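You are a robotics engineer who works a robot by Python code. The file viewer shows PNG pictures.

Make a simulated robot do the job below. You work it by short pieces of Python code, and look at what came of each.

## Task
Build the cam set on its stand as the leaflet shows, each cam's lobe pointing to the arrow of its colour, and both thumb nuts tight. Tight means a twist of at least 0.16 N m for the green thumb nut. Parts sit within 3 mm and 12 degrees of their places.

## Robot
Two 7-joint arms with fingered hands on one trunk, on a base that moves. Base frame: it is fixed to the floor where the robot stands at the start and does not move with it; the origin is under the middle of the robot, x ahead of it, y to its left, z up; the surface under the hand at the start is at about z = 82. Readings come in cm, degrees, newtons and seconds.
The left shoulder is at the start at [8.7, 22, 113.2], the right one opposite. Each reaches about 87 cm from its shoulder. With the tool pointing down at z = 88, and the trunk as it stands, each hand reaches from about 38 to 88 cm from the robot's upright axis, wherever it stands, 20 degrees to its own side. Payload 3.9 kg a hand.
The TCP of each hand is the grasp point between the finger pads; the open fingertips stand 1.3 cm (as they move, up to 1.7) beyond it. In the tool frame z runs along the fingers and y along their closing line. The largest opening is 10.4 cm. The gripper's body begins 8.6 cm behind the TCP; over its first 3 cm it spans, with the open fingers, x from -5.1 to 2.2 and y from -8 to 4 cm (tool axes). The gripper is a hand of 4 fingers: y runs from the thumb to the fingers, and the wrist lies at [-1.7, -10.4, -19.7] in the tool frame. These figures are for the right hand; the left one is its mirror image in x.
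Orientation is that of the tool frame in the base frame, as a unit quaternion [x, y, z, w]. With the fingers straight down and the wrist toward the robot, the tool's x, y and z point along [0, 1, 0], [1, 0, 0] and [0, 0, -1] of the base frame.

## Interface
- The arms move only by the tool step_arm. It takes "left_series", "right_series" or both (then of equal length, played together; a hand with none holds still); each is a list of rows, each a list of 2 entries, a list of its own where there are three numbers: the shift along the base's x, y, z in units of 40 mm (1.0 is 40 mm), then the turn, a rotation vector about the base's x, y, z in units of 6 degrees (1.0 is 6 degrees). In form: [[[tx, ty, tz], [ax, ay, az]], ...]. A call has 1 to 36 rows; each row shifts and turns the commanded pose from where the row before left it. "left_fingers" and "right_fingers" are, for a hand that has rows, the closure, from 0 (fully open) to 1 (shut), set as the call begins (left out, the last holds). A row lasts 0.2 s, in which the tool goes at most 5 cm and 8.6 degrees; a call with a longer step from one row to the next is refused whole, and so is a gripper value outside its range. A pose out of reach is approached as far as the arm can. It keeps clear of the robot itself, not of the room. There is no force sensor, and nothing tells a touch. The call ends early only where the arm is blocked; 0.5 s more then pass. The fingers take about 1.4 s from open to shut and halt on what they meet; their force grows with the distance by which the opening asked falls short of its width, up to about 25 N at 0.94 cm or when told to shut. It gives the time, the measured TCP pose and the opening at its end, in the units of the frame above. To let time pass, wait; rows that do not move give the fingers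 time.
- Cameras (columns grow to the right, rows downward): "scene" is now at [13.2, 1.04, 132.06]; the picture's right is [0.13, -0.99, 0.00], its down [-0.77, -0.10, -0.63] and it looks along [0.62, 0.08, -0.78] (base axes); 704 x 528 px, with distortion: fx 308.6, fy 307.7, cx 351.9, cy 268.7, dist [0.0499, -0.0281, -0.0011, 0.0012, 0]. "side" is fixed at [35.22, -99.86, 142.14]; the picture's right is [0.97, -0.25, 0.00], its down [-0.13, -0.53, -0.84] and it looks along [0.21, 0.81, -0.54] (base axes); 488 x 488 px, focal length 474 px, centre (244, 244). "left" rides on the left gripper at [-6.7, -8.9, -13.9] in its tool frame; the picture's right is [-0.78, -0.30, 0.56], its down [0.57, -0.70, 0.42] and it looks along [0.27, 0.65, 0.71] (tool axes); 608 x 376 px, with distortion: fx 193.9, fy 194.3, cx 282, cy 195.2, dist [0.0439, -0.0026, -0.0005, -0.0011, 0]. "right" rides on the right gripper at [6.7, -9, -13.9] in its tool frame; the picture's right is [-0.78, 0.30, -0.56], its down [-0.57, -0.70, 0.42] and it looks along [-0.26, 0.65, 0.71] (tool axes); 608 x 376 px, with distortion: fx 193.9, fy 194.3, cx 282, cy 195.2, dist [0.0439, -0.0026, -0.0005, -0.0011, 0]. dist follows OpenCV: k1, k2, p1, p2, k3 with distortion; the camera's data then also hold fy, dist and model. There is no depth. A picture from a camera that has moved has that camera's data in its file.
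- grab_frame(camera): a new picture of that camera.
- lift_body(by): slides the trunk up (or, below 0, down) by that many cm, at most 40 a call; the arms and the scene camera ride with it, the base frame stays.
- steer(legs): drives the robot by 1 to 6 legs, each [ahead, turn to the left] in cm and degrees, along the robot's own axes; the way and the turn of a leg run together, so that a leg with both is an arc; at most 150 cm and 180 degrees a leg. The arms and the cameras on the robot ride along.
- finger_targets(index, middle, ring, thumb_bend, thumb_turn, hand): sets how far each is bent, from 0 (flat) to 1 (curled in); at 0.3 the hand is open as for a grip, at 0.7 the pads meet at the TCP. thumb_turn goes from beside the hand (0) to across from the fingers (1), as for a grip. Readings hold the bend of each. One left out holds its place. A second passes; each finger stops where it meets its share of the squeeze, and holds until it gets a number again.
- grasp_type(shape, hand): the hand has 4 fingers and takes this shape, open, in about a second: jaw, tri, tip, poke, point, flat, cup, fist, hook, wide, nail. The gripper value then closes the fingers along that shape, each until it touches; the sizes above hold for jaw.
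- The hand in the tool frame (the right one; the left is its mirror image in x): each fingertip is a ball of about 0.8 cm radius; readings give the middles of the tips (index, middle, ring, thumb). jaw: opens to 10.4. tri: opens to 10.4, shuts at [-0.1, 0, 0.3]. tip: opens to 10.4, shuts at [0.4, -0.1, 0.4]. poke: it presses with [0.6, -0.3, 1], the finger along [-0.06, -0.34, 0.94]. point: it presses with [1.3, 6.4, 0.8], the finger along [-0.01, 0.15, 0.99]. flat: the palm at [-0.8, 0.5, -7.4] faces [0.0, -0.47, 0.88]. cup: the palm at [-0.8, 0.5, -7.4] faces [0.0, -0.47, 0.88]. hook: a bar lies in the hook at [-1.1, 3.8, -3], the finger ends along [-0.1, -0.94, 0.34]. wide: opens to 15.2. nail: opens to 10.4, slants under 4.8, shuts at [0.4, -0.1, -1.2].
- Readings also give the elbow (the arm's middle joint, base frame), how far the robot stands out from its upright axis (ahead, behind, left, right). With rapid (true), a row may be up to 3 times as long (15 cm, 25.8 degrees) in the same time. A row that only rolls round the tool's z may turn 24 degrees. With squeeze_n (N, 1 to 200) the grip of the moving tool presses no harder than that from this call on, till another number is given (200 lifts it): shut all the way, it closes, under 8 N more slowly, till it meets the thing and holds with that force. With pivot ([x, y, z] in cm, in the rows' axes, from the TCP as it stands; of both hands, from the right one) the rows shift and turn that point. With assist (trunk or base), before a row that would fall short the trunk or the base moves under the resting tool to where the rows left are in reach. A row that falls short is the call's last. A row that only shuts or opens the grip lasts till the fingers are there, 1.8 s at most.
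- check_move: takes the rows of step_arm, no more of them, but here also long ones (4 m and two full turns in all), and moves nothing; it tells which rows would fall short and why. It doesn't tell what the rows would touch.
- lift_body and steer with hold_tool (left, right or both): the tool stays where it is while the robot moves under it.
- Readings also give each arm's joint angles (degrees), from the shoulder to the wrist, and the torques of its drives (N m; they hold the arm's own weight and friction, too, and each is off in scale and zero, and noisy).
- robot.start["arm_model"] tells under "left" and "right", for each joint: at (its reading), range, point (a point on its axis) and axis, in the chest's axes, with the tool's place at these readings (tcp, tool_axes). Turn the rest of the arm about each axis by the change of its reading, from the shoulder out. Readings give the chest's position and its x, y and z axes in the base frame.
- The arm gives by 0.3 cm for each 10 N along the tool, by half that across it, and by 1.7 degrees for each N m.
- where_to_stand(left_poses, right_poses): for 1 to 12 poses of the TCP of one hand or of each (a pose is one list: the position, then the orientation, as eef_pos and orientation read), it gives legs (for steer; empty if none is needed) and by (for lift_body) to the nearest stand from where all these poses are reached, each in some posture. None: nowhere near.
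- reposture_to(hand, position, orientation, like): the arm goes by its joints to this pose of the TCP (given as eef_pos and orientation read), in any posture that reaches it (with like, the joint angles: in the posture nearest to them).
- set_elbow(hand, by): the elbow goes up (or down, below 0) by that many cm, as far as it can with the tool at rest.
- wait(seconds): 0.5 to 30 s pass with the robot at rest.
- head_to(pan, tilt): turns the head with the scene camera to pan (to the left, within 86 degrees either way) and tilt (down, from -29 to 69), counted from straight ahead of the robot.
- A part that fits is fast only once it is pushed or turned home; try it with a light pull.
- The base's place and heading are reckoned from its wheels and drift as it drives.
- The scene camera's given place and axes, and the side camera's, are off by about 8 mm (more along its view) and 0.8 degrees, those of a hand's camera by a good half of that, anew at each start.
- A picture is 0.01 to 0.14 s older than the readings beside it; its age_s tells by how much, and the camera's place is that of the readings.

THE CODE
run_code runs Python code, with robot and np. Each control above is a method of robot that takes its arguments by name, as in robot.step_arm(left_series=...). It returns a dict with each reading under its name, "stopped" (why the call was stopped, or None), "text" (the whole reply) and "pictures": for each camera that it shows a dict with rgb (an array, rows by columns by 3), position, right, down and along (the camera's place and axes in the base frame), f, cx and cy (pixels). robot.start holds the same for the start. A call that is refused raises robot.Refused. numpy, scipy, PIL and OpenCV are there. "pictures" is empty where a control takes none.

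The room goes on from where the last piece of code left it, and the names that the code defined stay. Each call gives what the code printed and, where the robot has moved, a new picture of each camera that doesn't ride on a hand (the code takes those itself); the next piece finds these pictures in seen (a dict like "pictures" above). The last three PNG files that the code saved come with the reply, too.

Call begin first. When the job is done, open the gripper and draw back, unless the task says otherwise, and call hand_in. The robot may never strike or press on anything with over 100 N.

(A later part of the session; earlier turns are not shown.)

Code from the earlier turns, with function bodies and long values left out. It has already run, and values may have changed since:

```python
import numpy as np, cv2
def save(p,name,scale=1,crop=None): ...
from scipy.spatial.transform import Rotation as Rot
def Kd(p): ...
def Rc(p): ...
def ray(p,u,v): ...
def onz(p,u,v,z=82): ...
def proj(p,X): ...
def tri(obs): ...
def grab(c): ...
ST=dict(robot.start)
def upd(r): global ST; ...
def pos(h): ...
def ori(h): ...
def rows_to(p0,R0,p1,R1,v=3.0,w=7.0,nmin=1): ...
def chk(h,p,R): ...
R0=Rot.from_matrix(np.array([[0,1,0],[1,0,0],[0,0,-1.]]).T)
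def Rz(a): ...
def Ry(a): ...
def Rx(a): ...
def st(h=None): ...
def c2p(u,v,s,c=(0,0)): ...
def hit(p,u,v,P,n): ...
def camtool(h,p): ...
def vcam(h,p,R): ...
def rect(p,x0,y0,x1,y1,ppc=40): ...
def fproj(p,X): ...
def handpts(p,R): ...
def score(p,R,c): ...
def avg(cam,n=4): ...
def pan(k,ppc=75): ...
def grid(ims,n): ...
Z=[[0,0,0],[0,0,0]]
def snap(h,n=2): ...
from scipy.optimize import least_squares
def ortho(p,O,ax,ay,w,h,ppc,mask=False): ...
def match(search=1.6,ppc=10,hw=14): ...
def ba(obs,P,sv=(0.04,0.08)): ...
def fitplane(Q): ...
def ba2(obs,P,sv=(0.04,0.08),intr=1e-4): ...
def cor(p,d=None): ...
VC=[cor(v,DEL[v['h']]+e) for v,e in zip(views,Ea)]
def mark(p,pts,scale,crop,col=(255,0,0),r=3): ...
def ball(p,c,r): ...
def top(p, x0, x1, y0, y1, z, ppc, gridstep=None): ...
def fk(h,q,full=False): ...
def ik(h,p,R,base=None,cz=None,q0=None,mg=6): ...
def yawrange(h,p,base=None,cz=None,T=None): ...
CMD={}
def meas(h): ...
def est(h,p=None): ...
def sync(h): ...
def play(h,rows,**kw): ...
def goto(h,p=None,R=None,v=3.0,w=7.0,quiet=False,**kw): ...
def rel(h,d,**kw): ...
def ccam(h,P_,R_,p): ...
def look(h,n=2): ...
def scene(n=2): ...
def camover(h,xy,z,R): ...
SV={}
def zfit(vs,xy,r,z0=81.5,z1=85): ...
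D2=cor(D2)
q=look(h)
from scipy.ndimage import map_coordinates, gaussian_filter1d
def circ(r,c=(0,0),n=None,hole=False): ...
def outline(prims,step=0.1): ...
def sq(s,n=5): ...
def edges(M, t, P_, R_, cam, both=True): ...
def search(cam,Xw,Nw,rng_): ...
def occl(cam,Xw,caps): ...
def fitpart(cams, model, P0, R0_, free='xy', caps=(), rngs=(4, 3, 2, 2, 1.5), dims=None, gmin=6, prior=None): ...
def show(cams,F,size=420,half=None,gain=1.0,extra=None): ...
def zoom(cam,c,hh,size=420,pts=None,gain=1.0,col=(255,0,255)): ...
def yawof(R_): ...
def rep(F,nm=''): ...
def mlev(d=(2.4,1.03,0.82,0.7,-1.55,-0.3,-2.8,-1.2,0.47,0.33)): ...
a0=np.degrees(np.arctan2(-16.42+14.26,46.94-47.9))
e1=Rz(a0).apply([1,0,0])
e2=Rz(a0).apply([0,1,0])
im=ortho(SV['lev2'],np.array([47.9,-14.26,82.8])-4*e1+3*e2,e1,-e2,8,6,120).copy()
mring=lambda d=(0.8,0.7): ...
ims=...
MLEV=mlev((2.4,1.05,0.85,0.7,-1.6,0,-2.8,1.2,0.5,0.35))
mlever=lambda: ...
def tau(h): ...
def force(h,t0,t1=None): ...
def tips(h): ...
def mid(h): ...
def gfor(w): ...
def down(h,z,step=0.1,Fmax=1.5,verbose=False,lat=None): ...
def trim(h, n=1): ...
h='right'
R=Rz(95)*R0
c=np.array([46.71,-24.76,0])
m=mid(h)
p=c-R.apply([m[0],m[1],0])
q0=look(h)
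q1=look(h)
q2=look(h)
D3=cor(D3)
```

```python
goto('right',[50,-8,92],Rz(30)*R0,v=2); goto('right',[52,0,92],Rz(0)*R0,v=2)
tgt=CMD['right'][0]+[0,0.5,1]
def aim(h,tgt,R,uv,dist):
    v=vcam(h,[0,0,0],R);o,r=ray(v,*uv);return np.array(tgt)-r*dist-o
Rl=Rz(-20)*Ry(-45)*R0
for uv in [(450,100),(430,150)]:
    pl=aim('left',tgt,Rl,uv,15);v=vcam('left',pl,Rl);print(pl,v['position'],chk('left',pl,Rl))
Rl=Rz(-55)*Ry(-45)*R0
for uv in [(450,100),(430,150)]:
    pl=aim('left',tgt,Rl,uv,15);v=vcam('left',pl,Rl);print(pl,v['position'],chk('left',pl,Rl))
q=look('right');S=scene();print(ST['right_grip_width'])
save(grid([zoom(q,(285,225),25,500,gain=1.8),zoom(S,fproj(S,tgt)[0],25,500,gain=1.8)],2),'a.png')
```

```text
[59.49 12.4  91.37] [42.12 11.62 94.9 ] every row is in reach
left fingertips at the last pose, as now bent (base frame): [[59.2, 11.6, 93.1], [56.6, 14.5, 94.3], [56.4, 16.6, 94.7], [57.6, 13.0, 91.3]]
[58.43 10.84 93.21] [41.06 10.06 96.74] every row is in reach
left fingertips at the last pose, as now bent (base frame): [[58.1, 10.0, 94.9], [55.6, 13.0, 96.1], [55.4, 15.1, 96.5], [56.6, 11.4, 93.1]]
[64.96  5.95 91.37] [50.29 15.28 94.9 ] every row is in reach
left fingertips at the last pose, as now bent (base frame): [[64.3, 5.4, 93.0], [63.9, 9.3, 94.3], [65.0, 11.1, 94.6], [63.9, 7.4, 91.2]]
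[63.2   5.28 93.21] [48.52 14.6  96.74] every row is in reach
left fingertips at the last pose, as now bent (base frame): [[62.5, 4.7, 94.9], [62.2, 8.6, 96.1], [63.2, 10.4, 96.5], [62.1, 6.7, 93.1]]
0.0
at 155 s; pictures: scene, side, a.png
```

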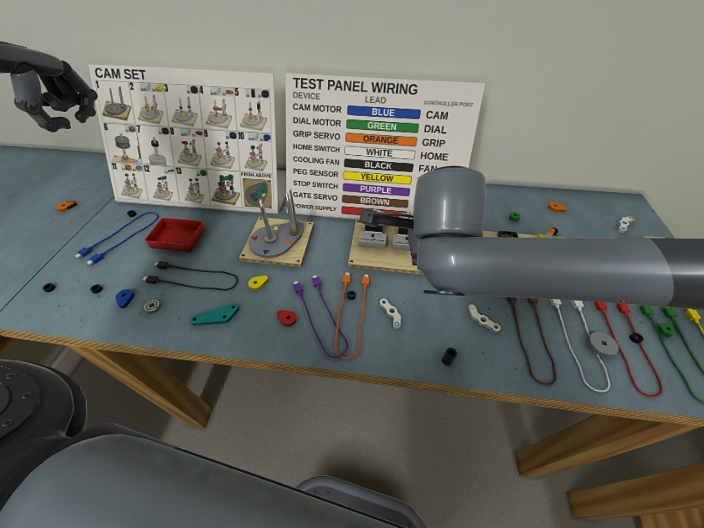

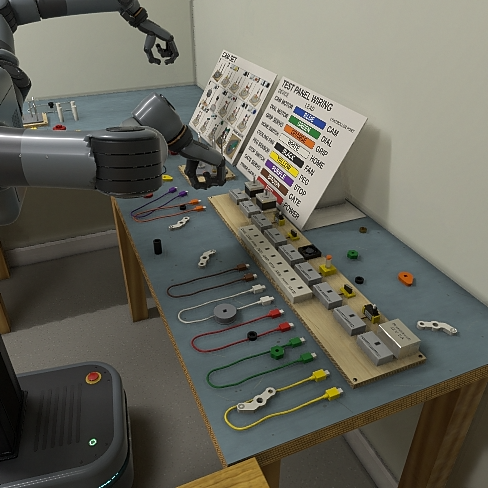

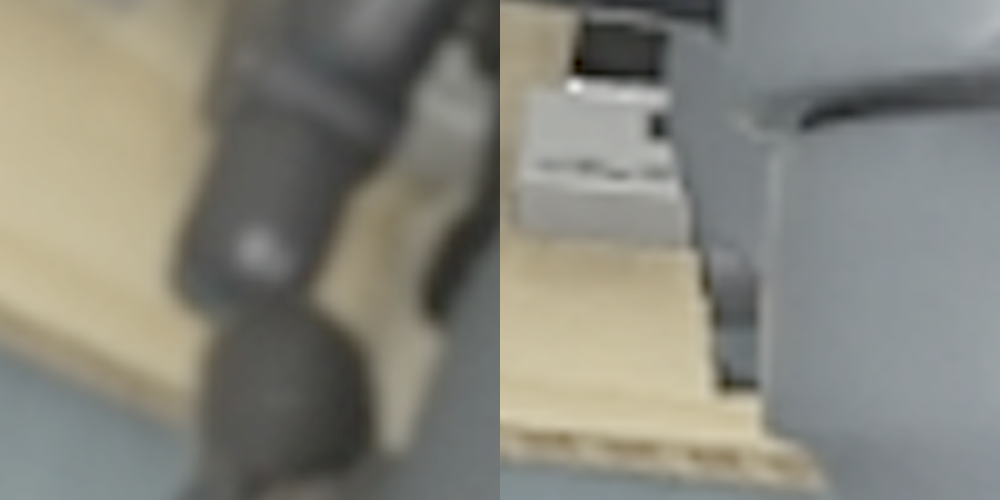

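```python
MSP=(circ(0.8,n=50),0.7,False); mspacer=lambda: MSP
def tipcaps(q,r=0.75): return [(q['tp']+q['tR'].apply(q['tips'][i]),r) for i in (0,3)]
def intool(q,F): return q['tR'].inv().apply(F['p']-q['tp']), q['tR'].inv().apply(F['R'].apply([0,0,1]))
ims=[]
for q in (q0,q1):
    F=fitpart([q],mspacer,[46.71,-24.76,82.7],Rz(0),'xy',caps=tipcaps(q),gmin=3);rep(F);print(intool(q,F),q['tips'][[0,3]])
    ims+=show([q],F,500,28,1.8,extra=np.vstack([ball(q,c,r) for c,r in tipcaps(q,.7)]))
ims.append(zoom(q2,(280,228),28,500,np.vstack([ball(q2,c,r) for c,r in tipcaps(q2,.7)]),1.8))
save(grid(ims,3),'a.png')
goto('right',[55,14,92],R0);q=look('right');save(top(q,42,54,4,16,82.7,40,2),'b.png')
```

```text
p [ 46.62 -24.78  82.7 ] yaw 0.0 up [0. 0.] dims [] n 50 inl 0.90 med 0.31
(array([ 0.64, -0.24, -1.12]), array([-0.  ,  0.01, -1.  ])) [[ 0.9   1.98 -1.19]
 [ 0.12 -2.23 -1.33]]
 p [ 46.56 -24.75  82.7 ] yaw 0.0 up [0. 0.] dims [] n 39 inl 0.72 med 0.33
(array([ 0.66, -0.26, -1.15]), array([-0.  ,  0.01, -1.  ])) [[ 0.82  1.28 -1.2 ]
 [ 0.12 -1.88 -1.31]]
at 157 s; pictures: scene, side, a.png, b.png
```

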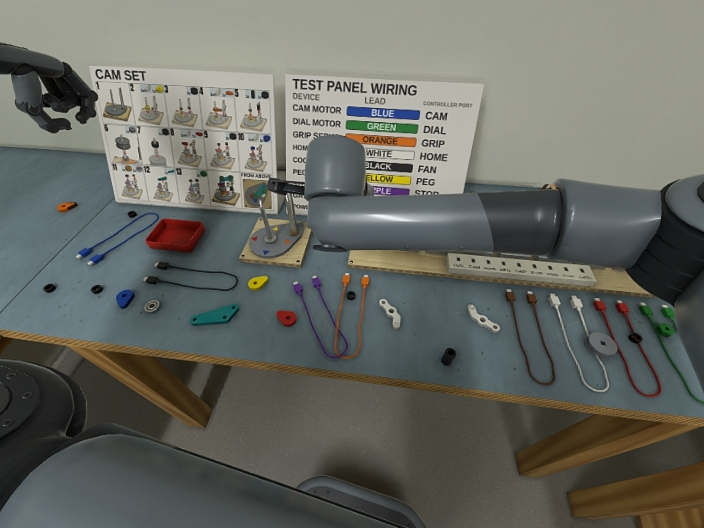

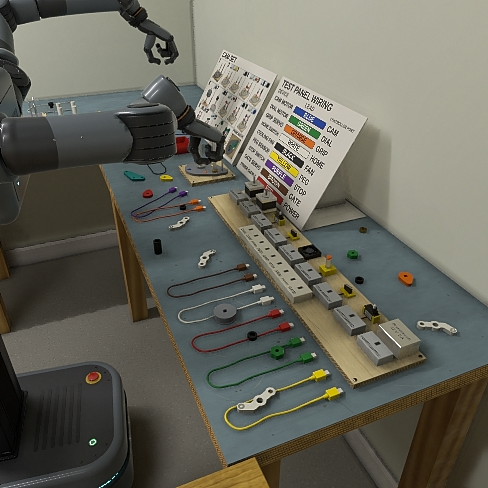

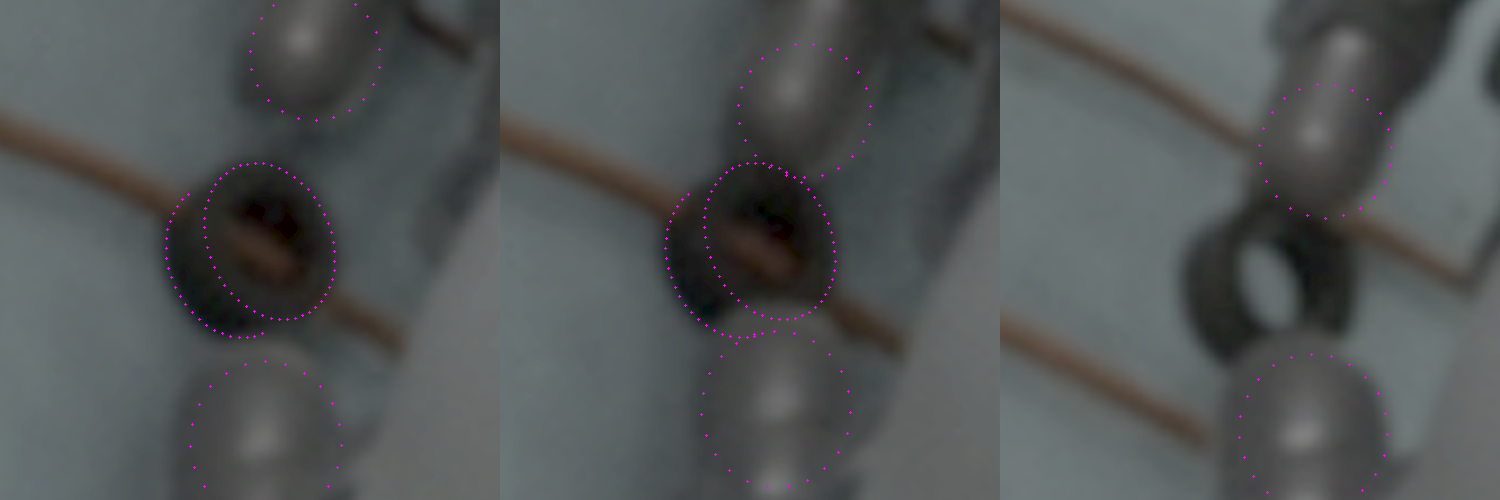

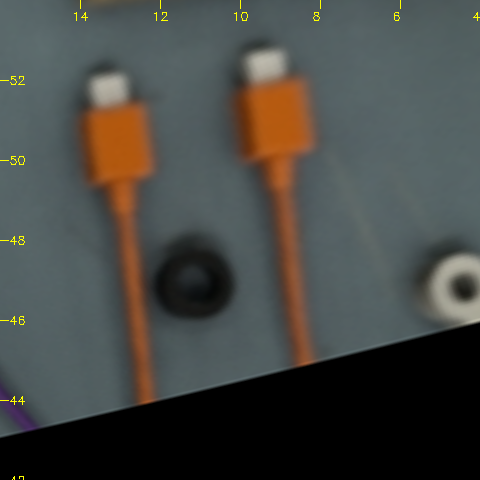

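```python
h='right'
upd(robot.grasp_type(shape='tri',hand=h))
ims=[]
for g in [0.3,0.5,0.6,0.7,0.75,0.8,0.85,0.9,1.0]:
    play(h,[Z],g=g,squeeze_n=200); print(g,ST['right_grip_width'],ST['right_bend'],tips(h).tolist())
    if g in(0.7,0.85): ims.append(zoom(look(h),(300,215),60,500,gain=1.6)); D3=avg('side',2);D3['h']='side';D3=cor(D3); ims.append(zoom(D3,fproj(D3,pos(h))[0],30,500,gain=1.5))
save(grid(ims,2),'a.png')
```

```text
0.3 7.13 [0.43, 0.43, 0.95, 0.42, 0.99] [[1.06, 4.23, 0.41], [-1.06, 4.34, 0.43], [-3.01, -0.82, -5.42], [-0.02, -4.08, 0.38]]
0.5 5.16 [0.5, 0.51, 0.95, 0.5, 1.0] [[1.04, 3.32, 0.38], [-1.09, 3.25, 0.45], [-3.05, -0.59, -5.4], [0.01, -3.39, 0.3]]
0.6 4.06 [0.54, 0.54, 0.95, 0.53, 1.0] [[0.9, 2.79, 0.37], [-1.18, 2.77, 0.42], [-3.05, -0.59, -5.4], [0.02, -2.95, 0.18]]
0.7 3.11 [0.59, 0.59, 0.95, 0.59, 1.0] [[0.96, 2.36, 0.45], [-1.08, 2.2, 0.34], [-3.05, -0.59, -5.4], [-0.01, -2.21, 0.22]]
0.75 2.28 [0.6, 0.6, 0.95, 0.61, 1.0] [[0.9, 2.04, 0.53], [-1.14, 1.97, 0.42], [-3.05, -0.59, -5.4], [0.0, -2.17, 0.32]]
0.8 2.12 [0.62, 0.62, 0.95, 0.62, 1.0] [[0.76, 1.87, 0.37], [-1.06, 1.93, 0.36], [-3.05, -0.59, -5.4], [0.04, -1.97, 0.33]]
0.85 1.54 [0.66, 0.67, 0.96, 0.63, 1.0] [[0.82, 1.49, 0.3], [-1.04, 1.29, 0.39], [-2.95, -0.7, -5.62], [0.13, -1.02, 0.15]]
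0.9 1.19 [0.66, 0.67, 0.95, 0.65, 1.0] [[0.83, 1.26, 0.45], [-1.04, 1.29, 0.39], [-2.98, -0.66, -5.36], [0.01, -1.2, 0.26]]
1.0 0.02 [0.7, 0.72, 0.96, 0.7, 1.0] [[0.74, 0.5, 0.36], [-1.09, 0.31, 0.33], [-2.98, -0.66, -5.71], [0.02, -0.35, 0.23]]
at 166 s; pictures: scene, side, a.png
```

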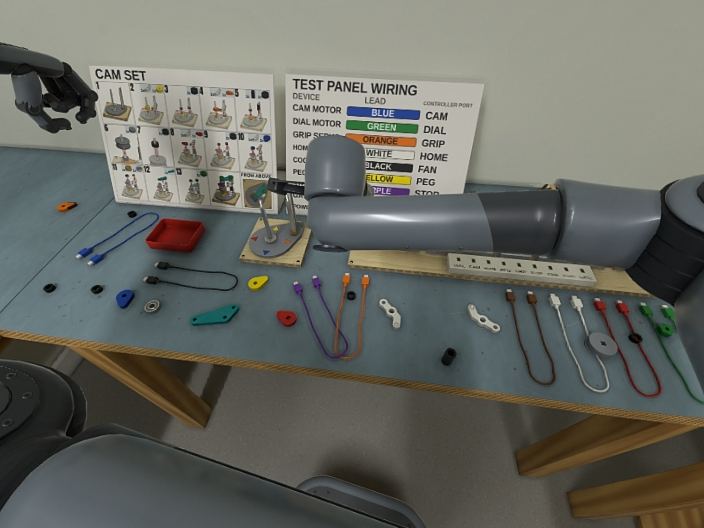

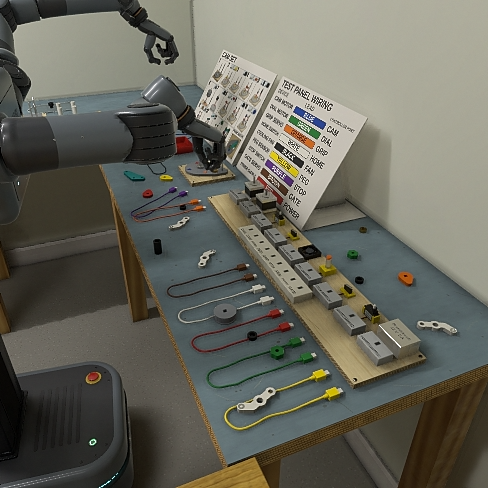

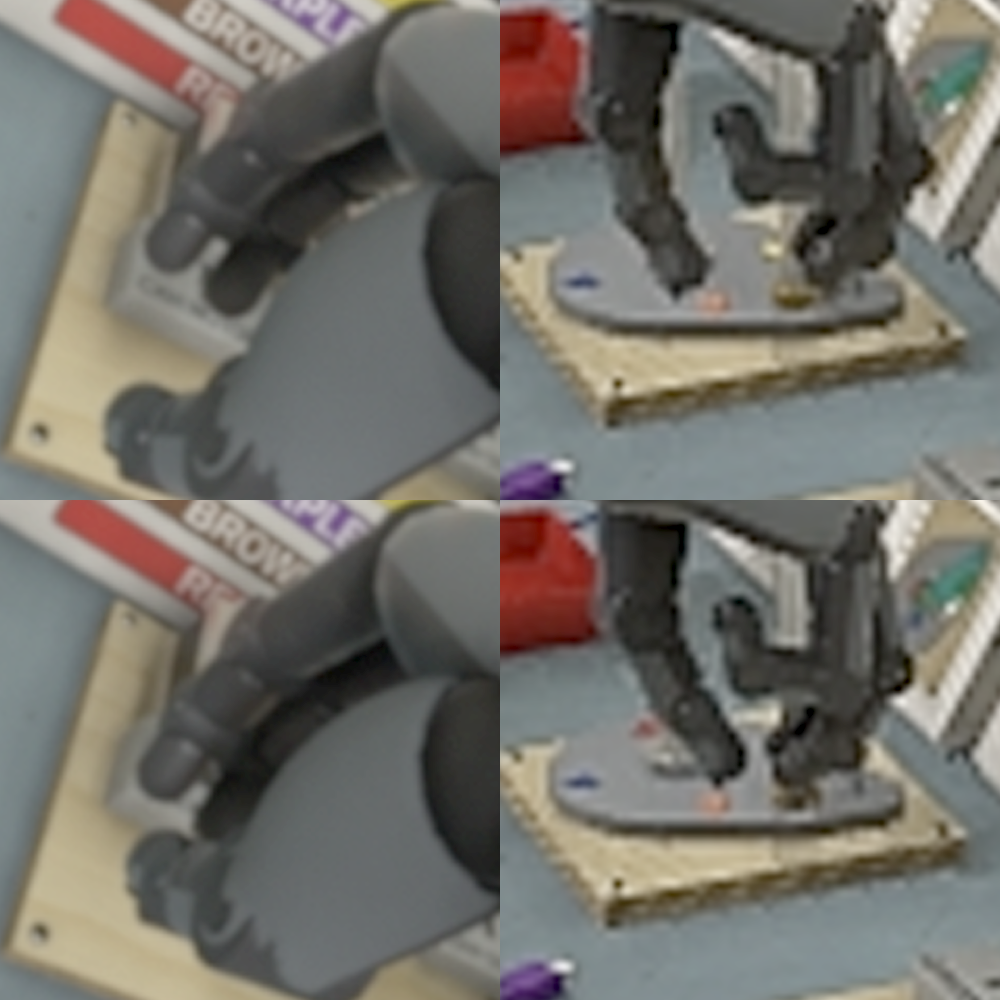

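```python
goto('right',[48,-2,97],Rz(10)*R0,g=0.8)
tgt=CMD['right'][0]+[0,0,0.3]
Rl=Rz(-45)*Ry(-45)*R0;pl=aim('left',tgt,Rl,(470,100),13);print(pl,vcam('left',pl,Rl)['position'])
goto('left',[55,35,108],Rz(-20)*Ry(-20)*R0);goto('left',pl+[0,8,8],Rl);goto('left',pl,Rl,v=1.5)
def sideview(cam,h,axis='x',c=(0,0,0),half=4,ppc=70,gain=1.6,P_=None,R_=None):
    if P_ is None: P_,R_=est(h)
    ax=R_.apply([0,1,0]) if axis=='x' else R_.apply([1,0,0]);ay=R_.apply([0,0,1])
    im=ortho(cam,P_+R_.apply(c)-half*ax-half*ay,ax,ay,2*half,2*half,ppc);im=(255*(im/255.)**(1/gain)).astype(np.uint8)
    for i in range(int(2*half)+1):
        for j in range(int(2*half)+1): cv2.circle(im,(i*ppc,j*ppc),2 if (i,j)!=(half,half) else 4,(255,0,255),-1)
    return im
qa=look('left',3);i1=sideview(qa,'right',c=(0.4,0,0));print(tips('right'))
upd(robot.grasp_type(shape='nail',hand='right'));play('right',[Z],g=0.82);qb=look('left',3);i2=sideview(qb,'right',c=(0.4,0,0));print(tips('right'))
save(grid([i1,i2],2),'a.png');save(qb,'b.png',2)
```

```text
[60.88  3.79 95.89] [44.81 10.42 99.41]
[[ 0.85  1.79  0.38]
 [-1.03  1.8   0.32]
 [-3.06 -0.68 -5.41]
 [ 0.08 -1.92  0.37]]
[[ 0.9   1.66 -1.2 ]
 [-1.13 -0.3  -4.59]
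 [-2.96 -0.71 -5.27]
 [ 0.13 -1.78 -1.25]]
at 178 s; pictures: scene, side, a.png, b.png
```

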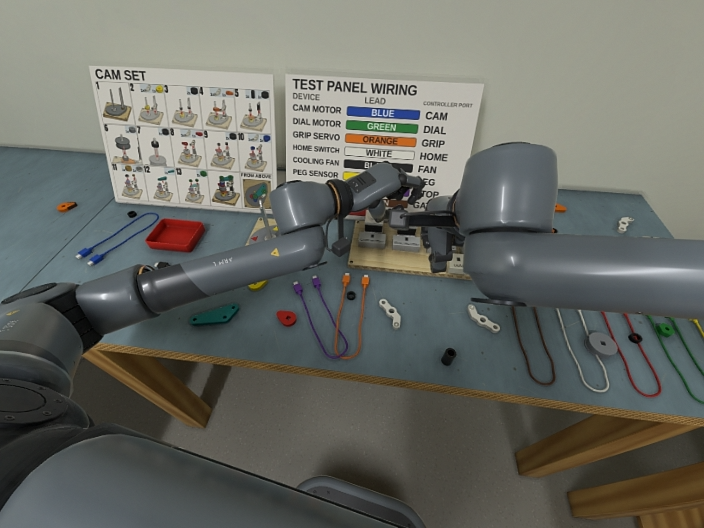

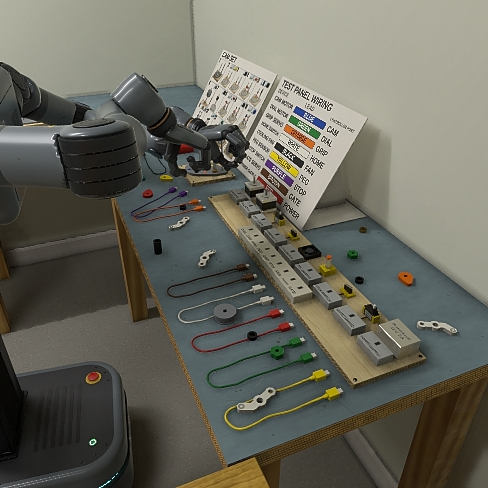

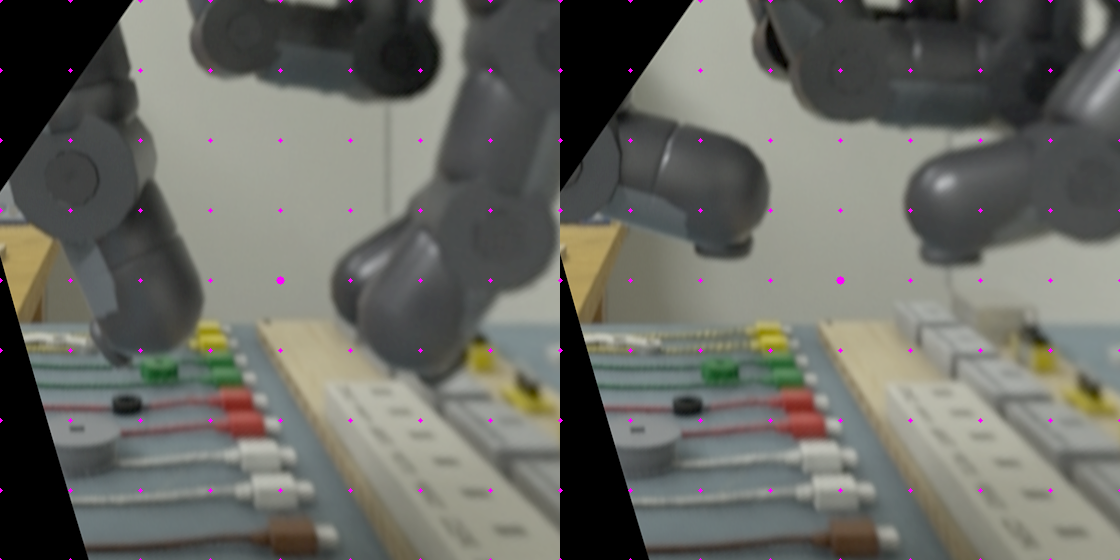

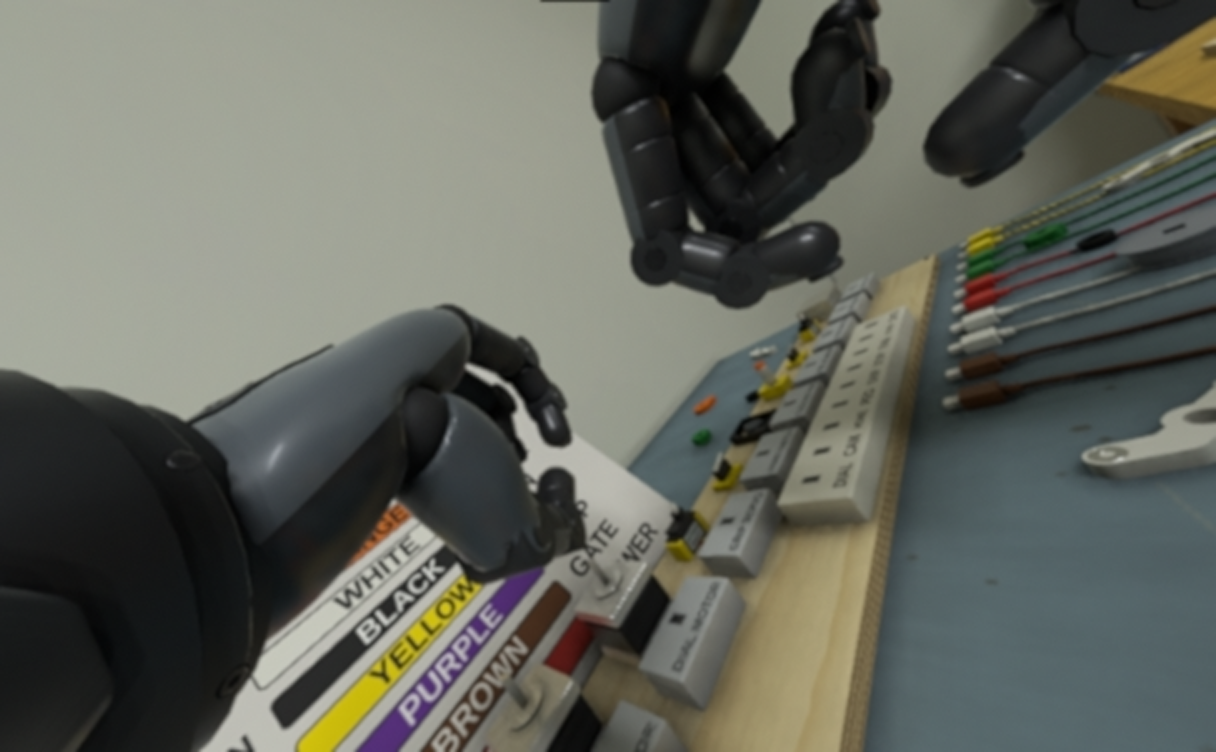

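```python
goto('left',CMD['left'][0]+[-2,10,10]);goto('left',[52,50,110],R0)
h='right';upd(robot.grasp_type(shape='tri',hand=h));play(h,[Z],g=0.72)
R=Rz(10)*R0
goto(h,[50,12,88],R);q=look(h);F=fitpart([q],mspacer,[47,11.1,82.7],Rz(0),'xy',gmin=3);rep(F);i0=show([q],F,400,25,1.8)
c=F['p']*[1,1,0];p=c-R.apply([-0.08,-0.2,0])
goto(h,p+[0,0,85],R);goto(h,p+[0,0,83.8],R,v=0.6);print(trim(h),tips(h))
q=look(h);F=fitpart([q],mspacer,F['p'],Rz(0),'xy',caps=tipcaps(q),gmin=3);rep(F);print(intool(q,F))
print(down(h,82.8,0.1,1.5,True));q0=look(h)
save(grid(i0+show([q],F,400,35,1.8)+[zoom(q0,(280,235),35,400,gain=1.8)],3),'a.png')
```

```text
p [46.83 10.96 82.7 ] yaw 0.0 up [0. 0.] dims [] n 50 inl 0.76 med 0.27
[-0.03  0.06  0.26] [[ 0.89  2.2   0.3 ]
 [-1.12  2.18  0.39]
 [-3.   -0.66 -5.35]
 [ 0.03 -2.32  0.28]]
 p [46.82 11.02 82.7 ] yaw 0.0 up [0. 0.] dims [] n 45 inl 0.87 med 0.18
(array([-0.08, -0.19,  1.36]), array([ 0.  ,  0.01, -1.  ]))
83.7 [-0.4  0.9  2.8]
(True, array([-0.39,  0.88,  2.82]))
at 190 s; pictures: scene, side, a.png
```

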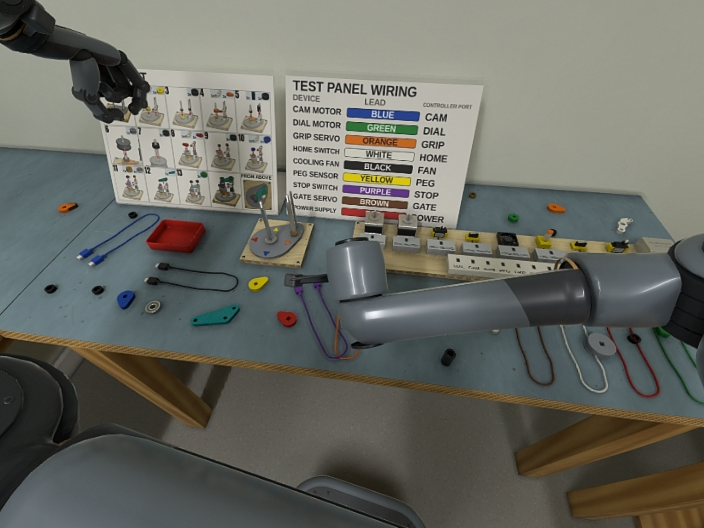

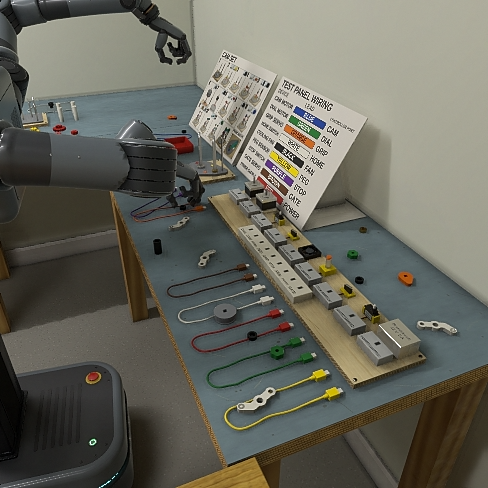

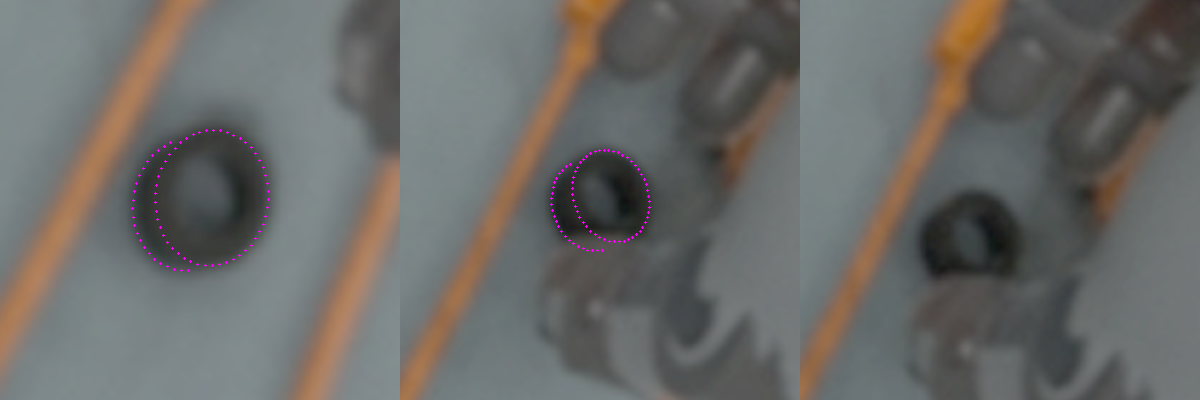

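```python
rel(h,[0,0,2],v=1)
R=Rz(-4)*R0;play(h,[Z],g=0.79);print(tips(h),ST['right_grip_width'])
q=look(h);F=fitpart([q],mspacer,F['p'],Rz(0),'xy',caps=tipcaps(q),gmin=3);rep(F)
c=F['p']*[1,1,0];p=c-R.apply([-0.08,-0.15,0])
goto(h,p+[0,0,85],R);goto(h,p+[0,0,84.3],R,v=0.6);print(trim(h))
q=look(h);F=fitpart([q],mspacer,F['p'],Rz(0),'xy',caps=tipcaps(q),gmin=3);rep(F);print(intool(q,F))
print(down(h,82.8,0.12,1.5,True));q0=look(h);print(q0['tp'],q0['tips'])
save(grid(show([q],F,500,35,1.8)+[zoom(q0,(280,235),35,500,gain=1.8)],2),'a.png')
```

```text
[[ 0.8   1.77  0.39]
 [-1.1   1.78  0.36]
 [-3.   -0.66 -5.35]
 [-0.06 -1.79  0.2 ]] 2.11
 p [46.76 11.08 82.7 ] yaw 0.0 up [0. 0.] dims [] n 39 inl 0.97 med 0.15
[-0.1  -0.06 -0.09]
 p [46.77 10.99 82.7 ] yaw 0.0 up [0. 0.] dims [] n 38 inl 0.92 med 0.19
(array([-0.09, -0.05,  1.51]), array([-0.,  0., -1.]))
84.18 [-0.1 -0.3  0.6]
84.06 [ 0.2 -0.1  0.5]
83.94 [ 0.2 -0.1  0.4]
83.82 [ 0.2 -0.2  0.6]
83.7 [ 0.3  0.9 -0.1]
83.58 [ 0.8  0.9 -0.4]
83.46 [ 0.4 -0.4  0.5]
83.34 [ 0.3 -0.   0.5]
83.22 [-0.1 -0.3  2. ]
(True, array([-0.15, -0.27,  2.  ]))
[46.95 11.15 83.32] [[ 0.78  1.84  0.37]
 [-1.01  1.79  0.41]
 [-3.   -0.66 -5.35]
 [ 0.07 -1.87  0.32]]
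at 198 s; pictures: scene, side, a.png
```

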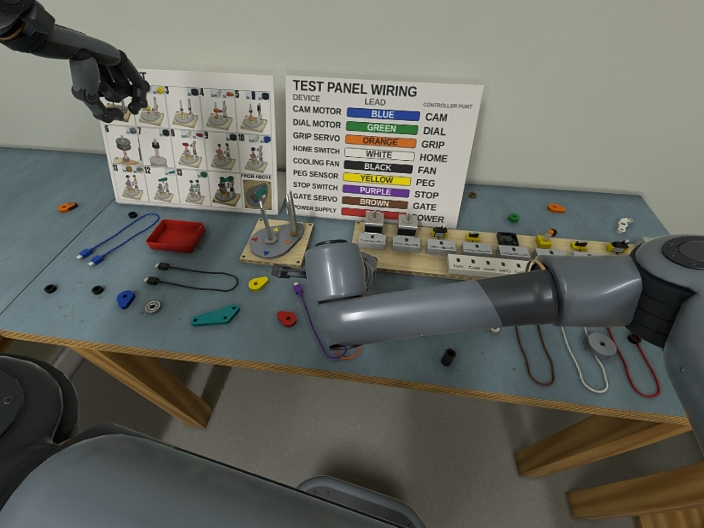

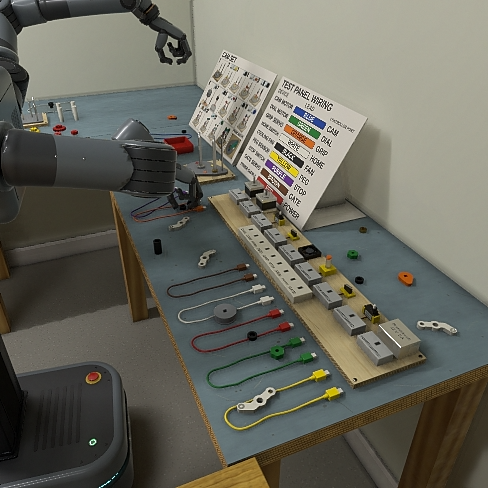

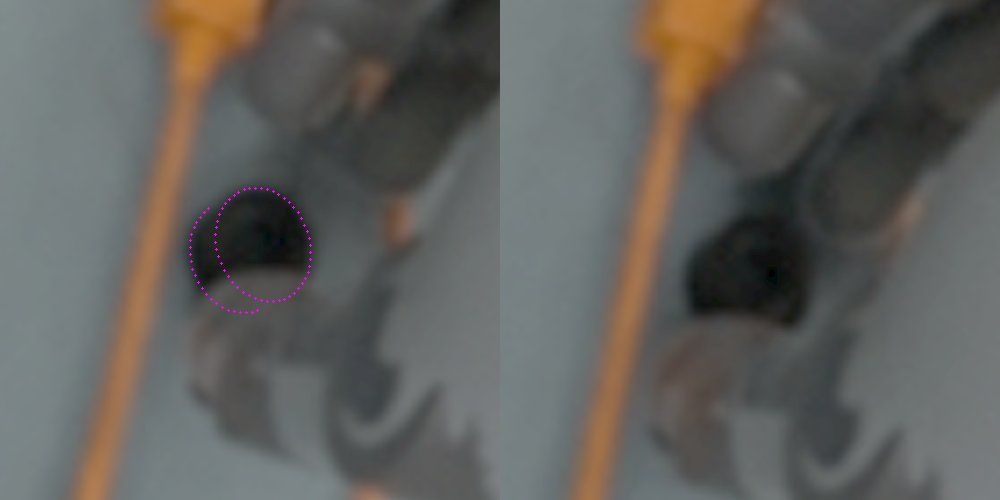

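```python
t0=tau(h)
play(h,[Z],g=1,squeeze_n=5);print(ST['right_grip_width'],tips(h).tolist(),force(h,t0));q1=look(h)
upd(robot.wait(seconds=1));print(ST['right_grip_width'],tips(h).tolist(),force(h,t0));q2=look(h)
rel(h,[0,0,0.7],v=0.4);print(ST['right_grip_width'],tips(h).tolist());q3=look(h)
upd(robot.wait(seconds=8));print(ST['right_grip_width'],tips(h).tolist());q4=look(h)
save(grid([zoom(q,(275,238),25,380,gain=2) for q in(q1,q2,q3,q4)],4),'a.png')
```

```text
0.52 [[0.86, 1.08, 0.49], [-1.05, 1.23, 0.38], [-3.0, -0.66, -5.35], [0.02, -1.61, 0.44]] [0.79 2.78 0.6 ]
0.57 [[0.8, 1.07, 0.38], [-1.08, 1.14, 0.38], [-2.99, -0.67, -6.11], [-0.02, -1.43, 0.35]] [0.91 1.17 0.45]
0.44 [[0.68, 0.77, 0.4], [-1.05, 0.93, 0.47], [-2.96, -0.6, -6.27], [0.02, -1.01, 0.18]]
0.43 [[0.68, 0.77, 0.4], [-1.05, 0.93, 0.47], [-2.96, -0.5, -6.17], [0.02, -1.01, 0.18]]
at 209 s; pictures: scene, side, a.png
```

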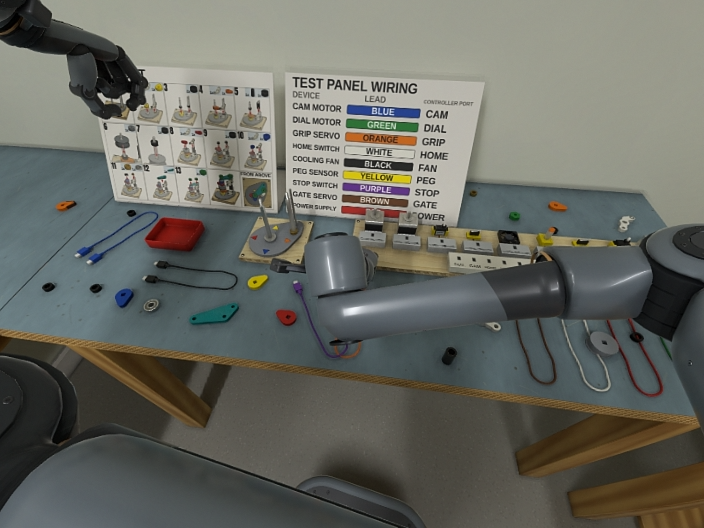

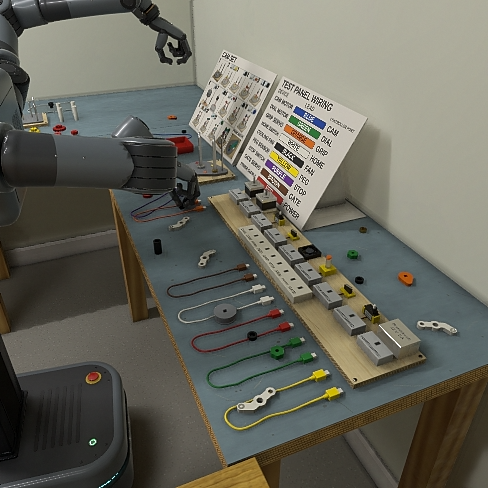

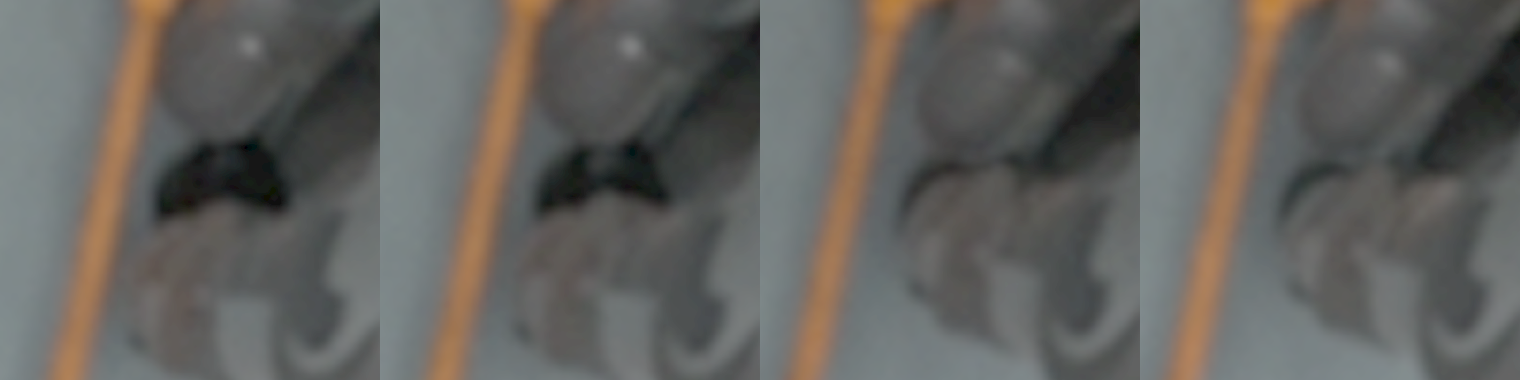

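```python
rel(h,[0,0,-0.3]);play(h,[Z],g=0.75);rel(h,[0,0,4],v=1)
q=look(h);F=fitpart([q],mspacer,[46.8,11,82.7],Rz(0),'xy',caps=tipcaps(q),gmin=3);rep(F);i0=show([q],F,400,35,1.8)
R=Rz(30)*R0;goto(h,[48,-5,87],R,g=0.8);goto(h,[48,-5,83.7],R,v=1);print(trim(h),tips(h).tolist())
t0=tau(h)
for i in range(10):
    rel(h,[0,0,-0.1],quiet=True);Fz=force(h,t0);print(round(CMD[h][0][2],2),est(h)[0][2].round(2),Fz.round(1),tips(h)[[0,1,3],2])
    if Fz[2]>6: break
rel(h,[0,0,3]);save(i0[0],'a.png')
```

```text
p [46.16 11.22 82.7 ] yaw 0.0 up [0. 0.] dims [] n 45 inl 0.62 med 0.42
[ 0.04  0.01 -0.03] [[0.8, 1.9, 0.38], [-1.13, 1.72, 0.41], [-2.95, -0.64, -5.46], [0.01, -1.87, 0.27]]
83.6 83.53 [-1.4 -1.5  1.4] [0.38 0.41 0.27]
83.5 83.53 [-1.2 -1.6  1.7] [0.38 0.41 0.27]
83.4 83.4 [-1.  -1.4  1.4] [0.38 0.41 0.27]
83.3 83.3 [-0.1 -0.4  0.5] [0.38 0.41 0.27]
83.2 83.27 [-1.6 -2.   4.2] [0.38 0.41 0.27]
83.1 83.32 [-0.3 -1.   5.7] [0.38 0.41 0.27]
83.0 83.34 [1.2 1.  5.2] [0.38 0.41 0.3 ]
82.9 83.32 [-0.9 -1.5  8.5] [0.38 0.41 0.3 ]
at 218 s; pictures: scene, side, a.png
```

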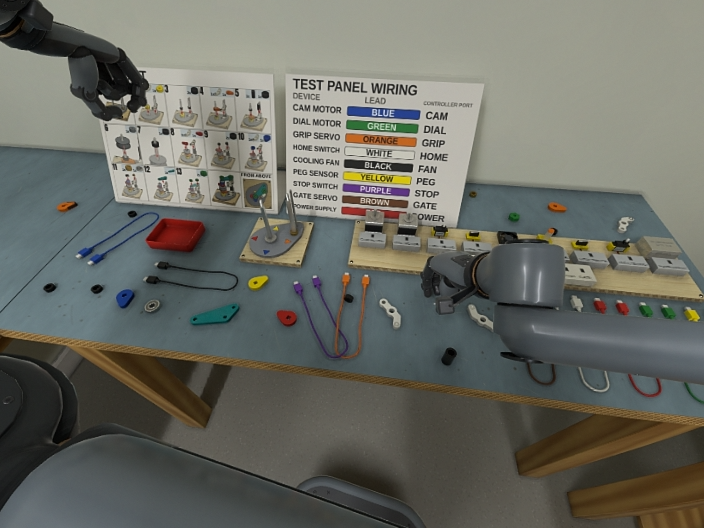

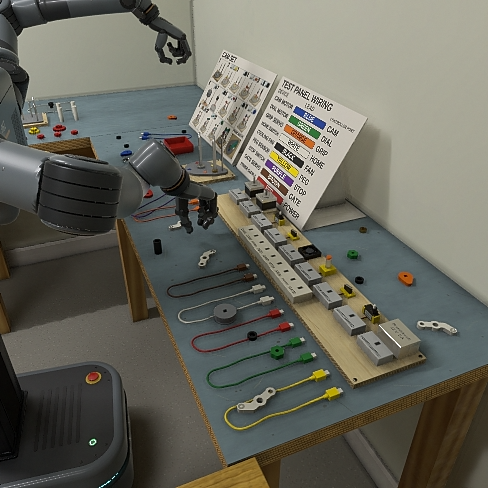

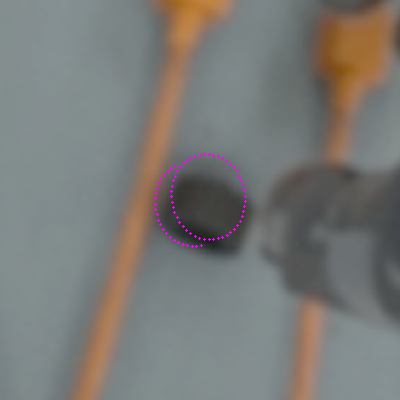

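```python
upd(robot.grasp_type(shape='nail',hand=h));play(h,[Z],g=0.74,squeeze_n=200)
c=np.array([46,11.2,82.6]);vs=[]
R=Rz(20)*R0;goto(h,camover(h,c[:2]-[2,-1],89,R),R);vs.append(look(h))
R=Rz(60)*R0;goto(h,[48,10,88],R);vs.append(look(h))
upd(robot.head_to(pan=15,tilt=52));vs.append(scene());D3=avg('side',2);D3['h']='side';vs.append(cor(D3))
save(grid([zoom(q,fproj(q,c)[0],20,380,gain=2) for q in vs],4),'a.png')
```

```text
at 226 s; pictures: scene, side, a.png
```

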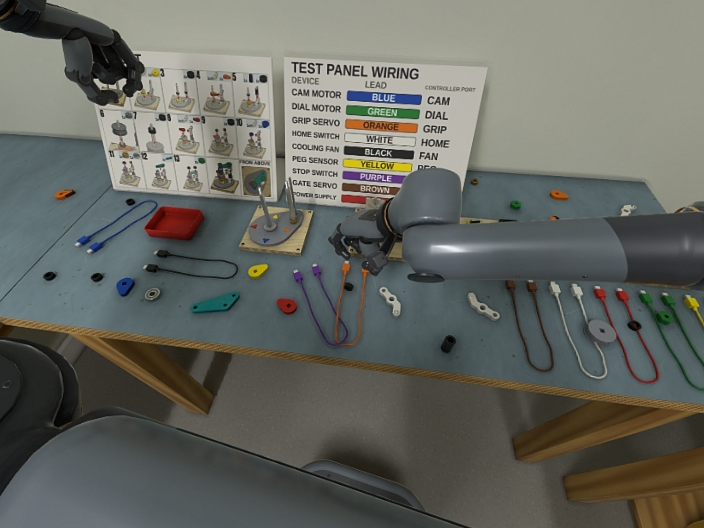

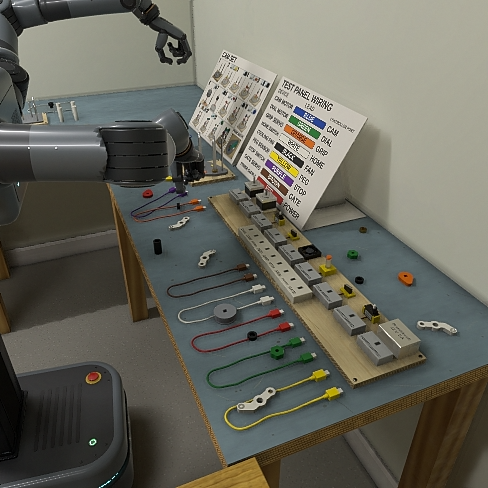

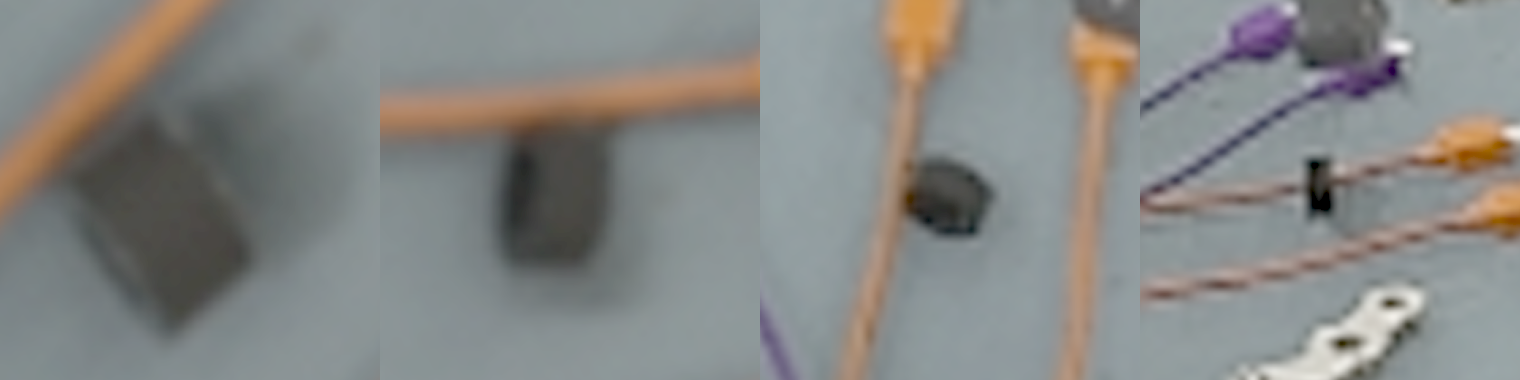

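```python
X,e=tri([(vs[0],*(fproj(vs[0],c)[0]+np.array([160-190,225-190])/9.5)),(vs[1],*(fproj(vs[1],c)[0]+np.array([555-570,190-190])/9.5)),(vs[2],*(fproj(vs[2],c)[0]+np.array([950-950,197-190])/9.5)),(vs[3],*(fproj(vs[3],c)[0]+np.array([1320-1330,187-190])/9.5))]);print(X,e)
im=top(vs[0],43,49,8,14,82.8,70,1);save((255*(im/255.)**.5).astype(np.uint8),'a.png')
```

```text
[45.71 11.14 82.77] [array([ 0.6, -0.2]), array([-0.2,  0.1]), array([-0.1, -0. ]), array([-0., -0.])]
at 226 s; pictures: a.png
```

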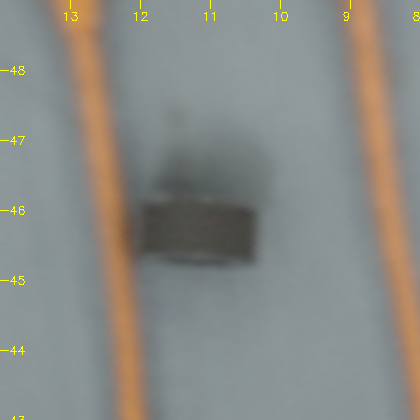

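```python
def tw(h): T=tips(h); return round(float(np.linalg.norm(T[0]-T[3])),2)
R=Rz(-4)*R0;play(h,[Z],g=0.8);m=mid(h);print(m,tw(h))
p=np.array([45.72,11.17,0])-R.apply([0.45,-0.12,0])
goto(h,p+[0,0,86],R);goto(h,p+[0,0,82.6],R,v=1);print(trim(h))
print(down(h,81.65,0.15,2,False),CMD[h][0]);q0=look(h)
play(h,[Z],g=1,squeeze_n=5);upd(robot.wait(seconds=1));print(ST['right_grip_width'],tw(h));q1=look(h)
rel(h,[0,0,1.2],v=0.6);upd(robot.wait(seconds=3));print(ST['right_grip_width'],tw(h),tips(h).tolist());q2=look(h)
save(grid([zoom(q,(283,228),25,380,gain=2) for q in(q0,q1,q2)],3),'a.png')
```

```text
[ 0.51 -0.06 -1.29] 3.67
[-0.09 -0.13 -0.05]
(False, array([-0.09,  1.41, -0.95])) [45.81 10.71 81.65]
0.22 1.92
0.22 1.92 [[0.78, 0.61, -1.14], [-1.09, -0.3, -5.49], [-3.02, -0.43, -6.23], [-0.02, -1.13, -1.33]]
at 241 s; pictures: scene, side, a.png
```

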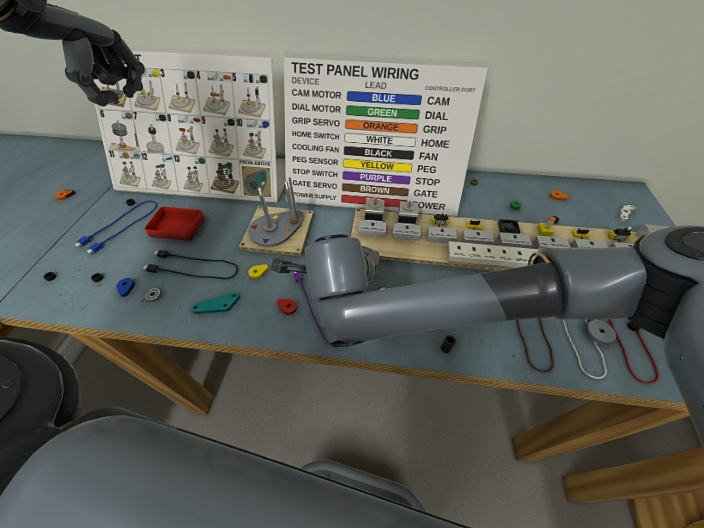

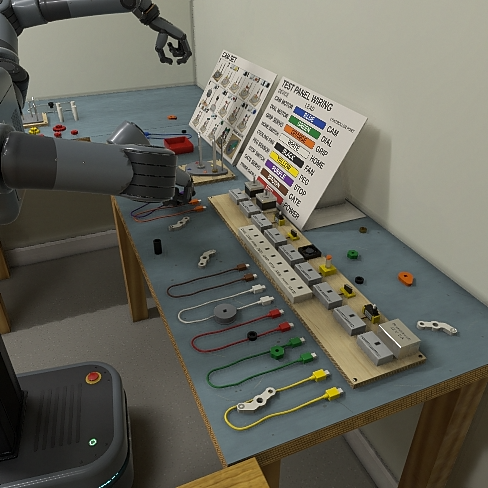

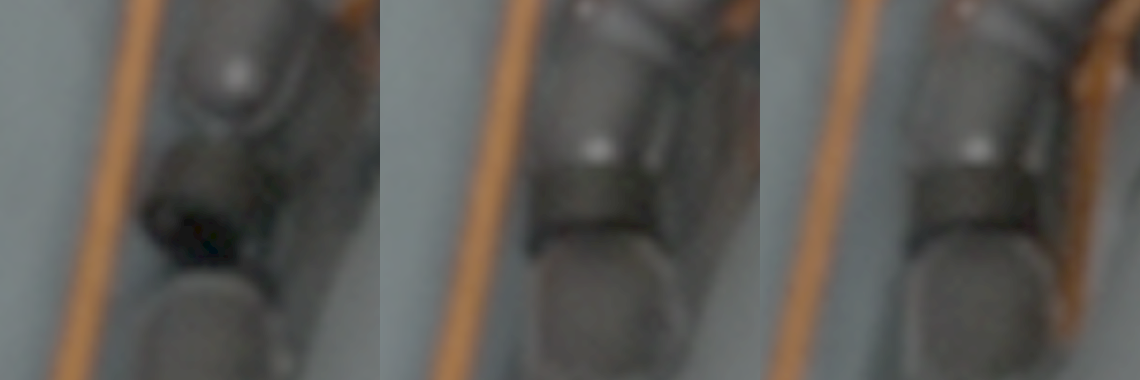

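```python
rel(h,[0,0,2.5],v=1);R=Rz(10)*R0
goto(h,[49.5,-5,85.3],R,v=1.5);print(tw(h));goto(h,[49.5,-5,82.3],R,v=1);print(down(h,81.5,0.1,2.0),CMD[h][0])
play(h,[Z],g=0.7);q0=look(h)
# lift so that the ball meets the ring near its top, then draw the hand back
rel(h,[0,0,0.75],v=0.4);q1=look(h);print(tips(h).tolist())
save(grid([zoom(q,(283,228),30,380,gain=2) for q in(q0,q1)],2),'a.png')
```

```text
1.9
(False, array([1.36, 2.68, 0.05])) [49.5 -5.  81.5]
[[0.83, 2.2, -1.2], [-1.09, -0.4, -4.58], [-3.08, -0.66, -5.35], [-0.01, -2.33, -1.32]]
at 252 s; pictures: scene, side, a.png
```

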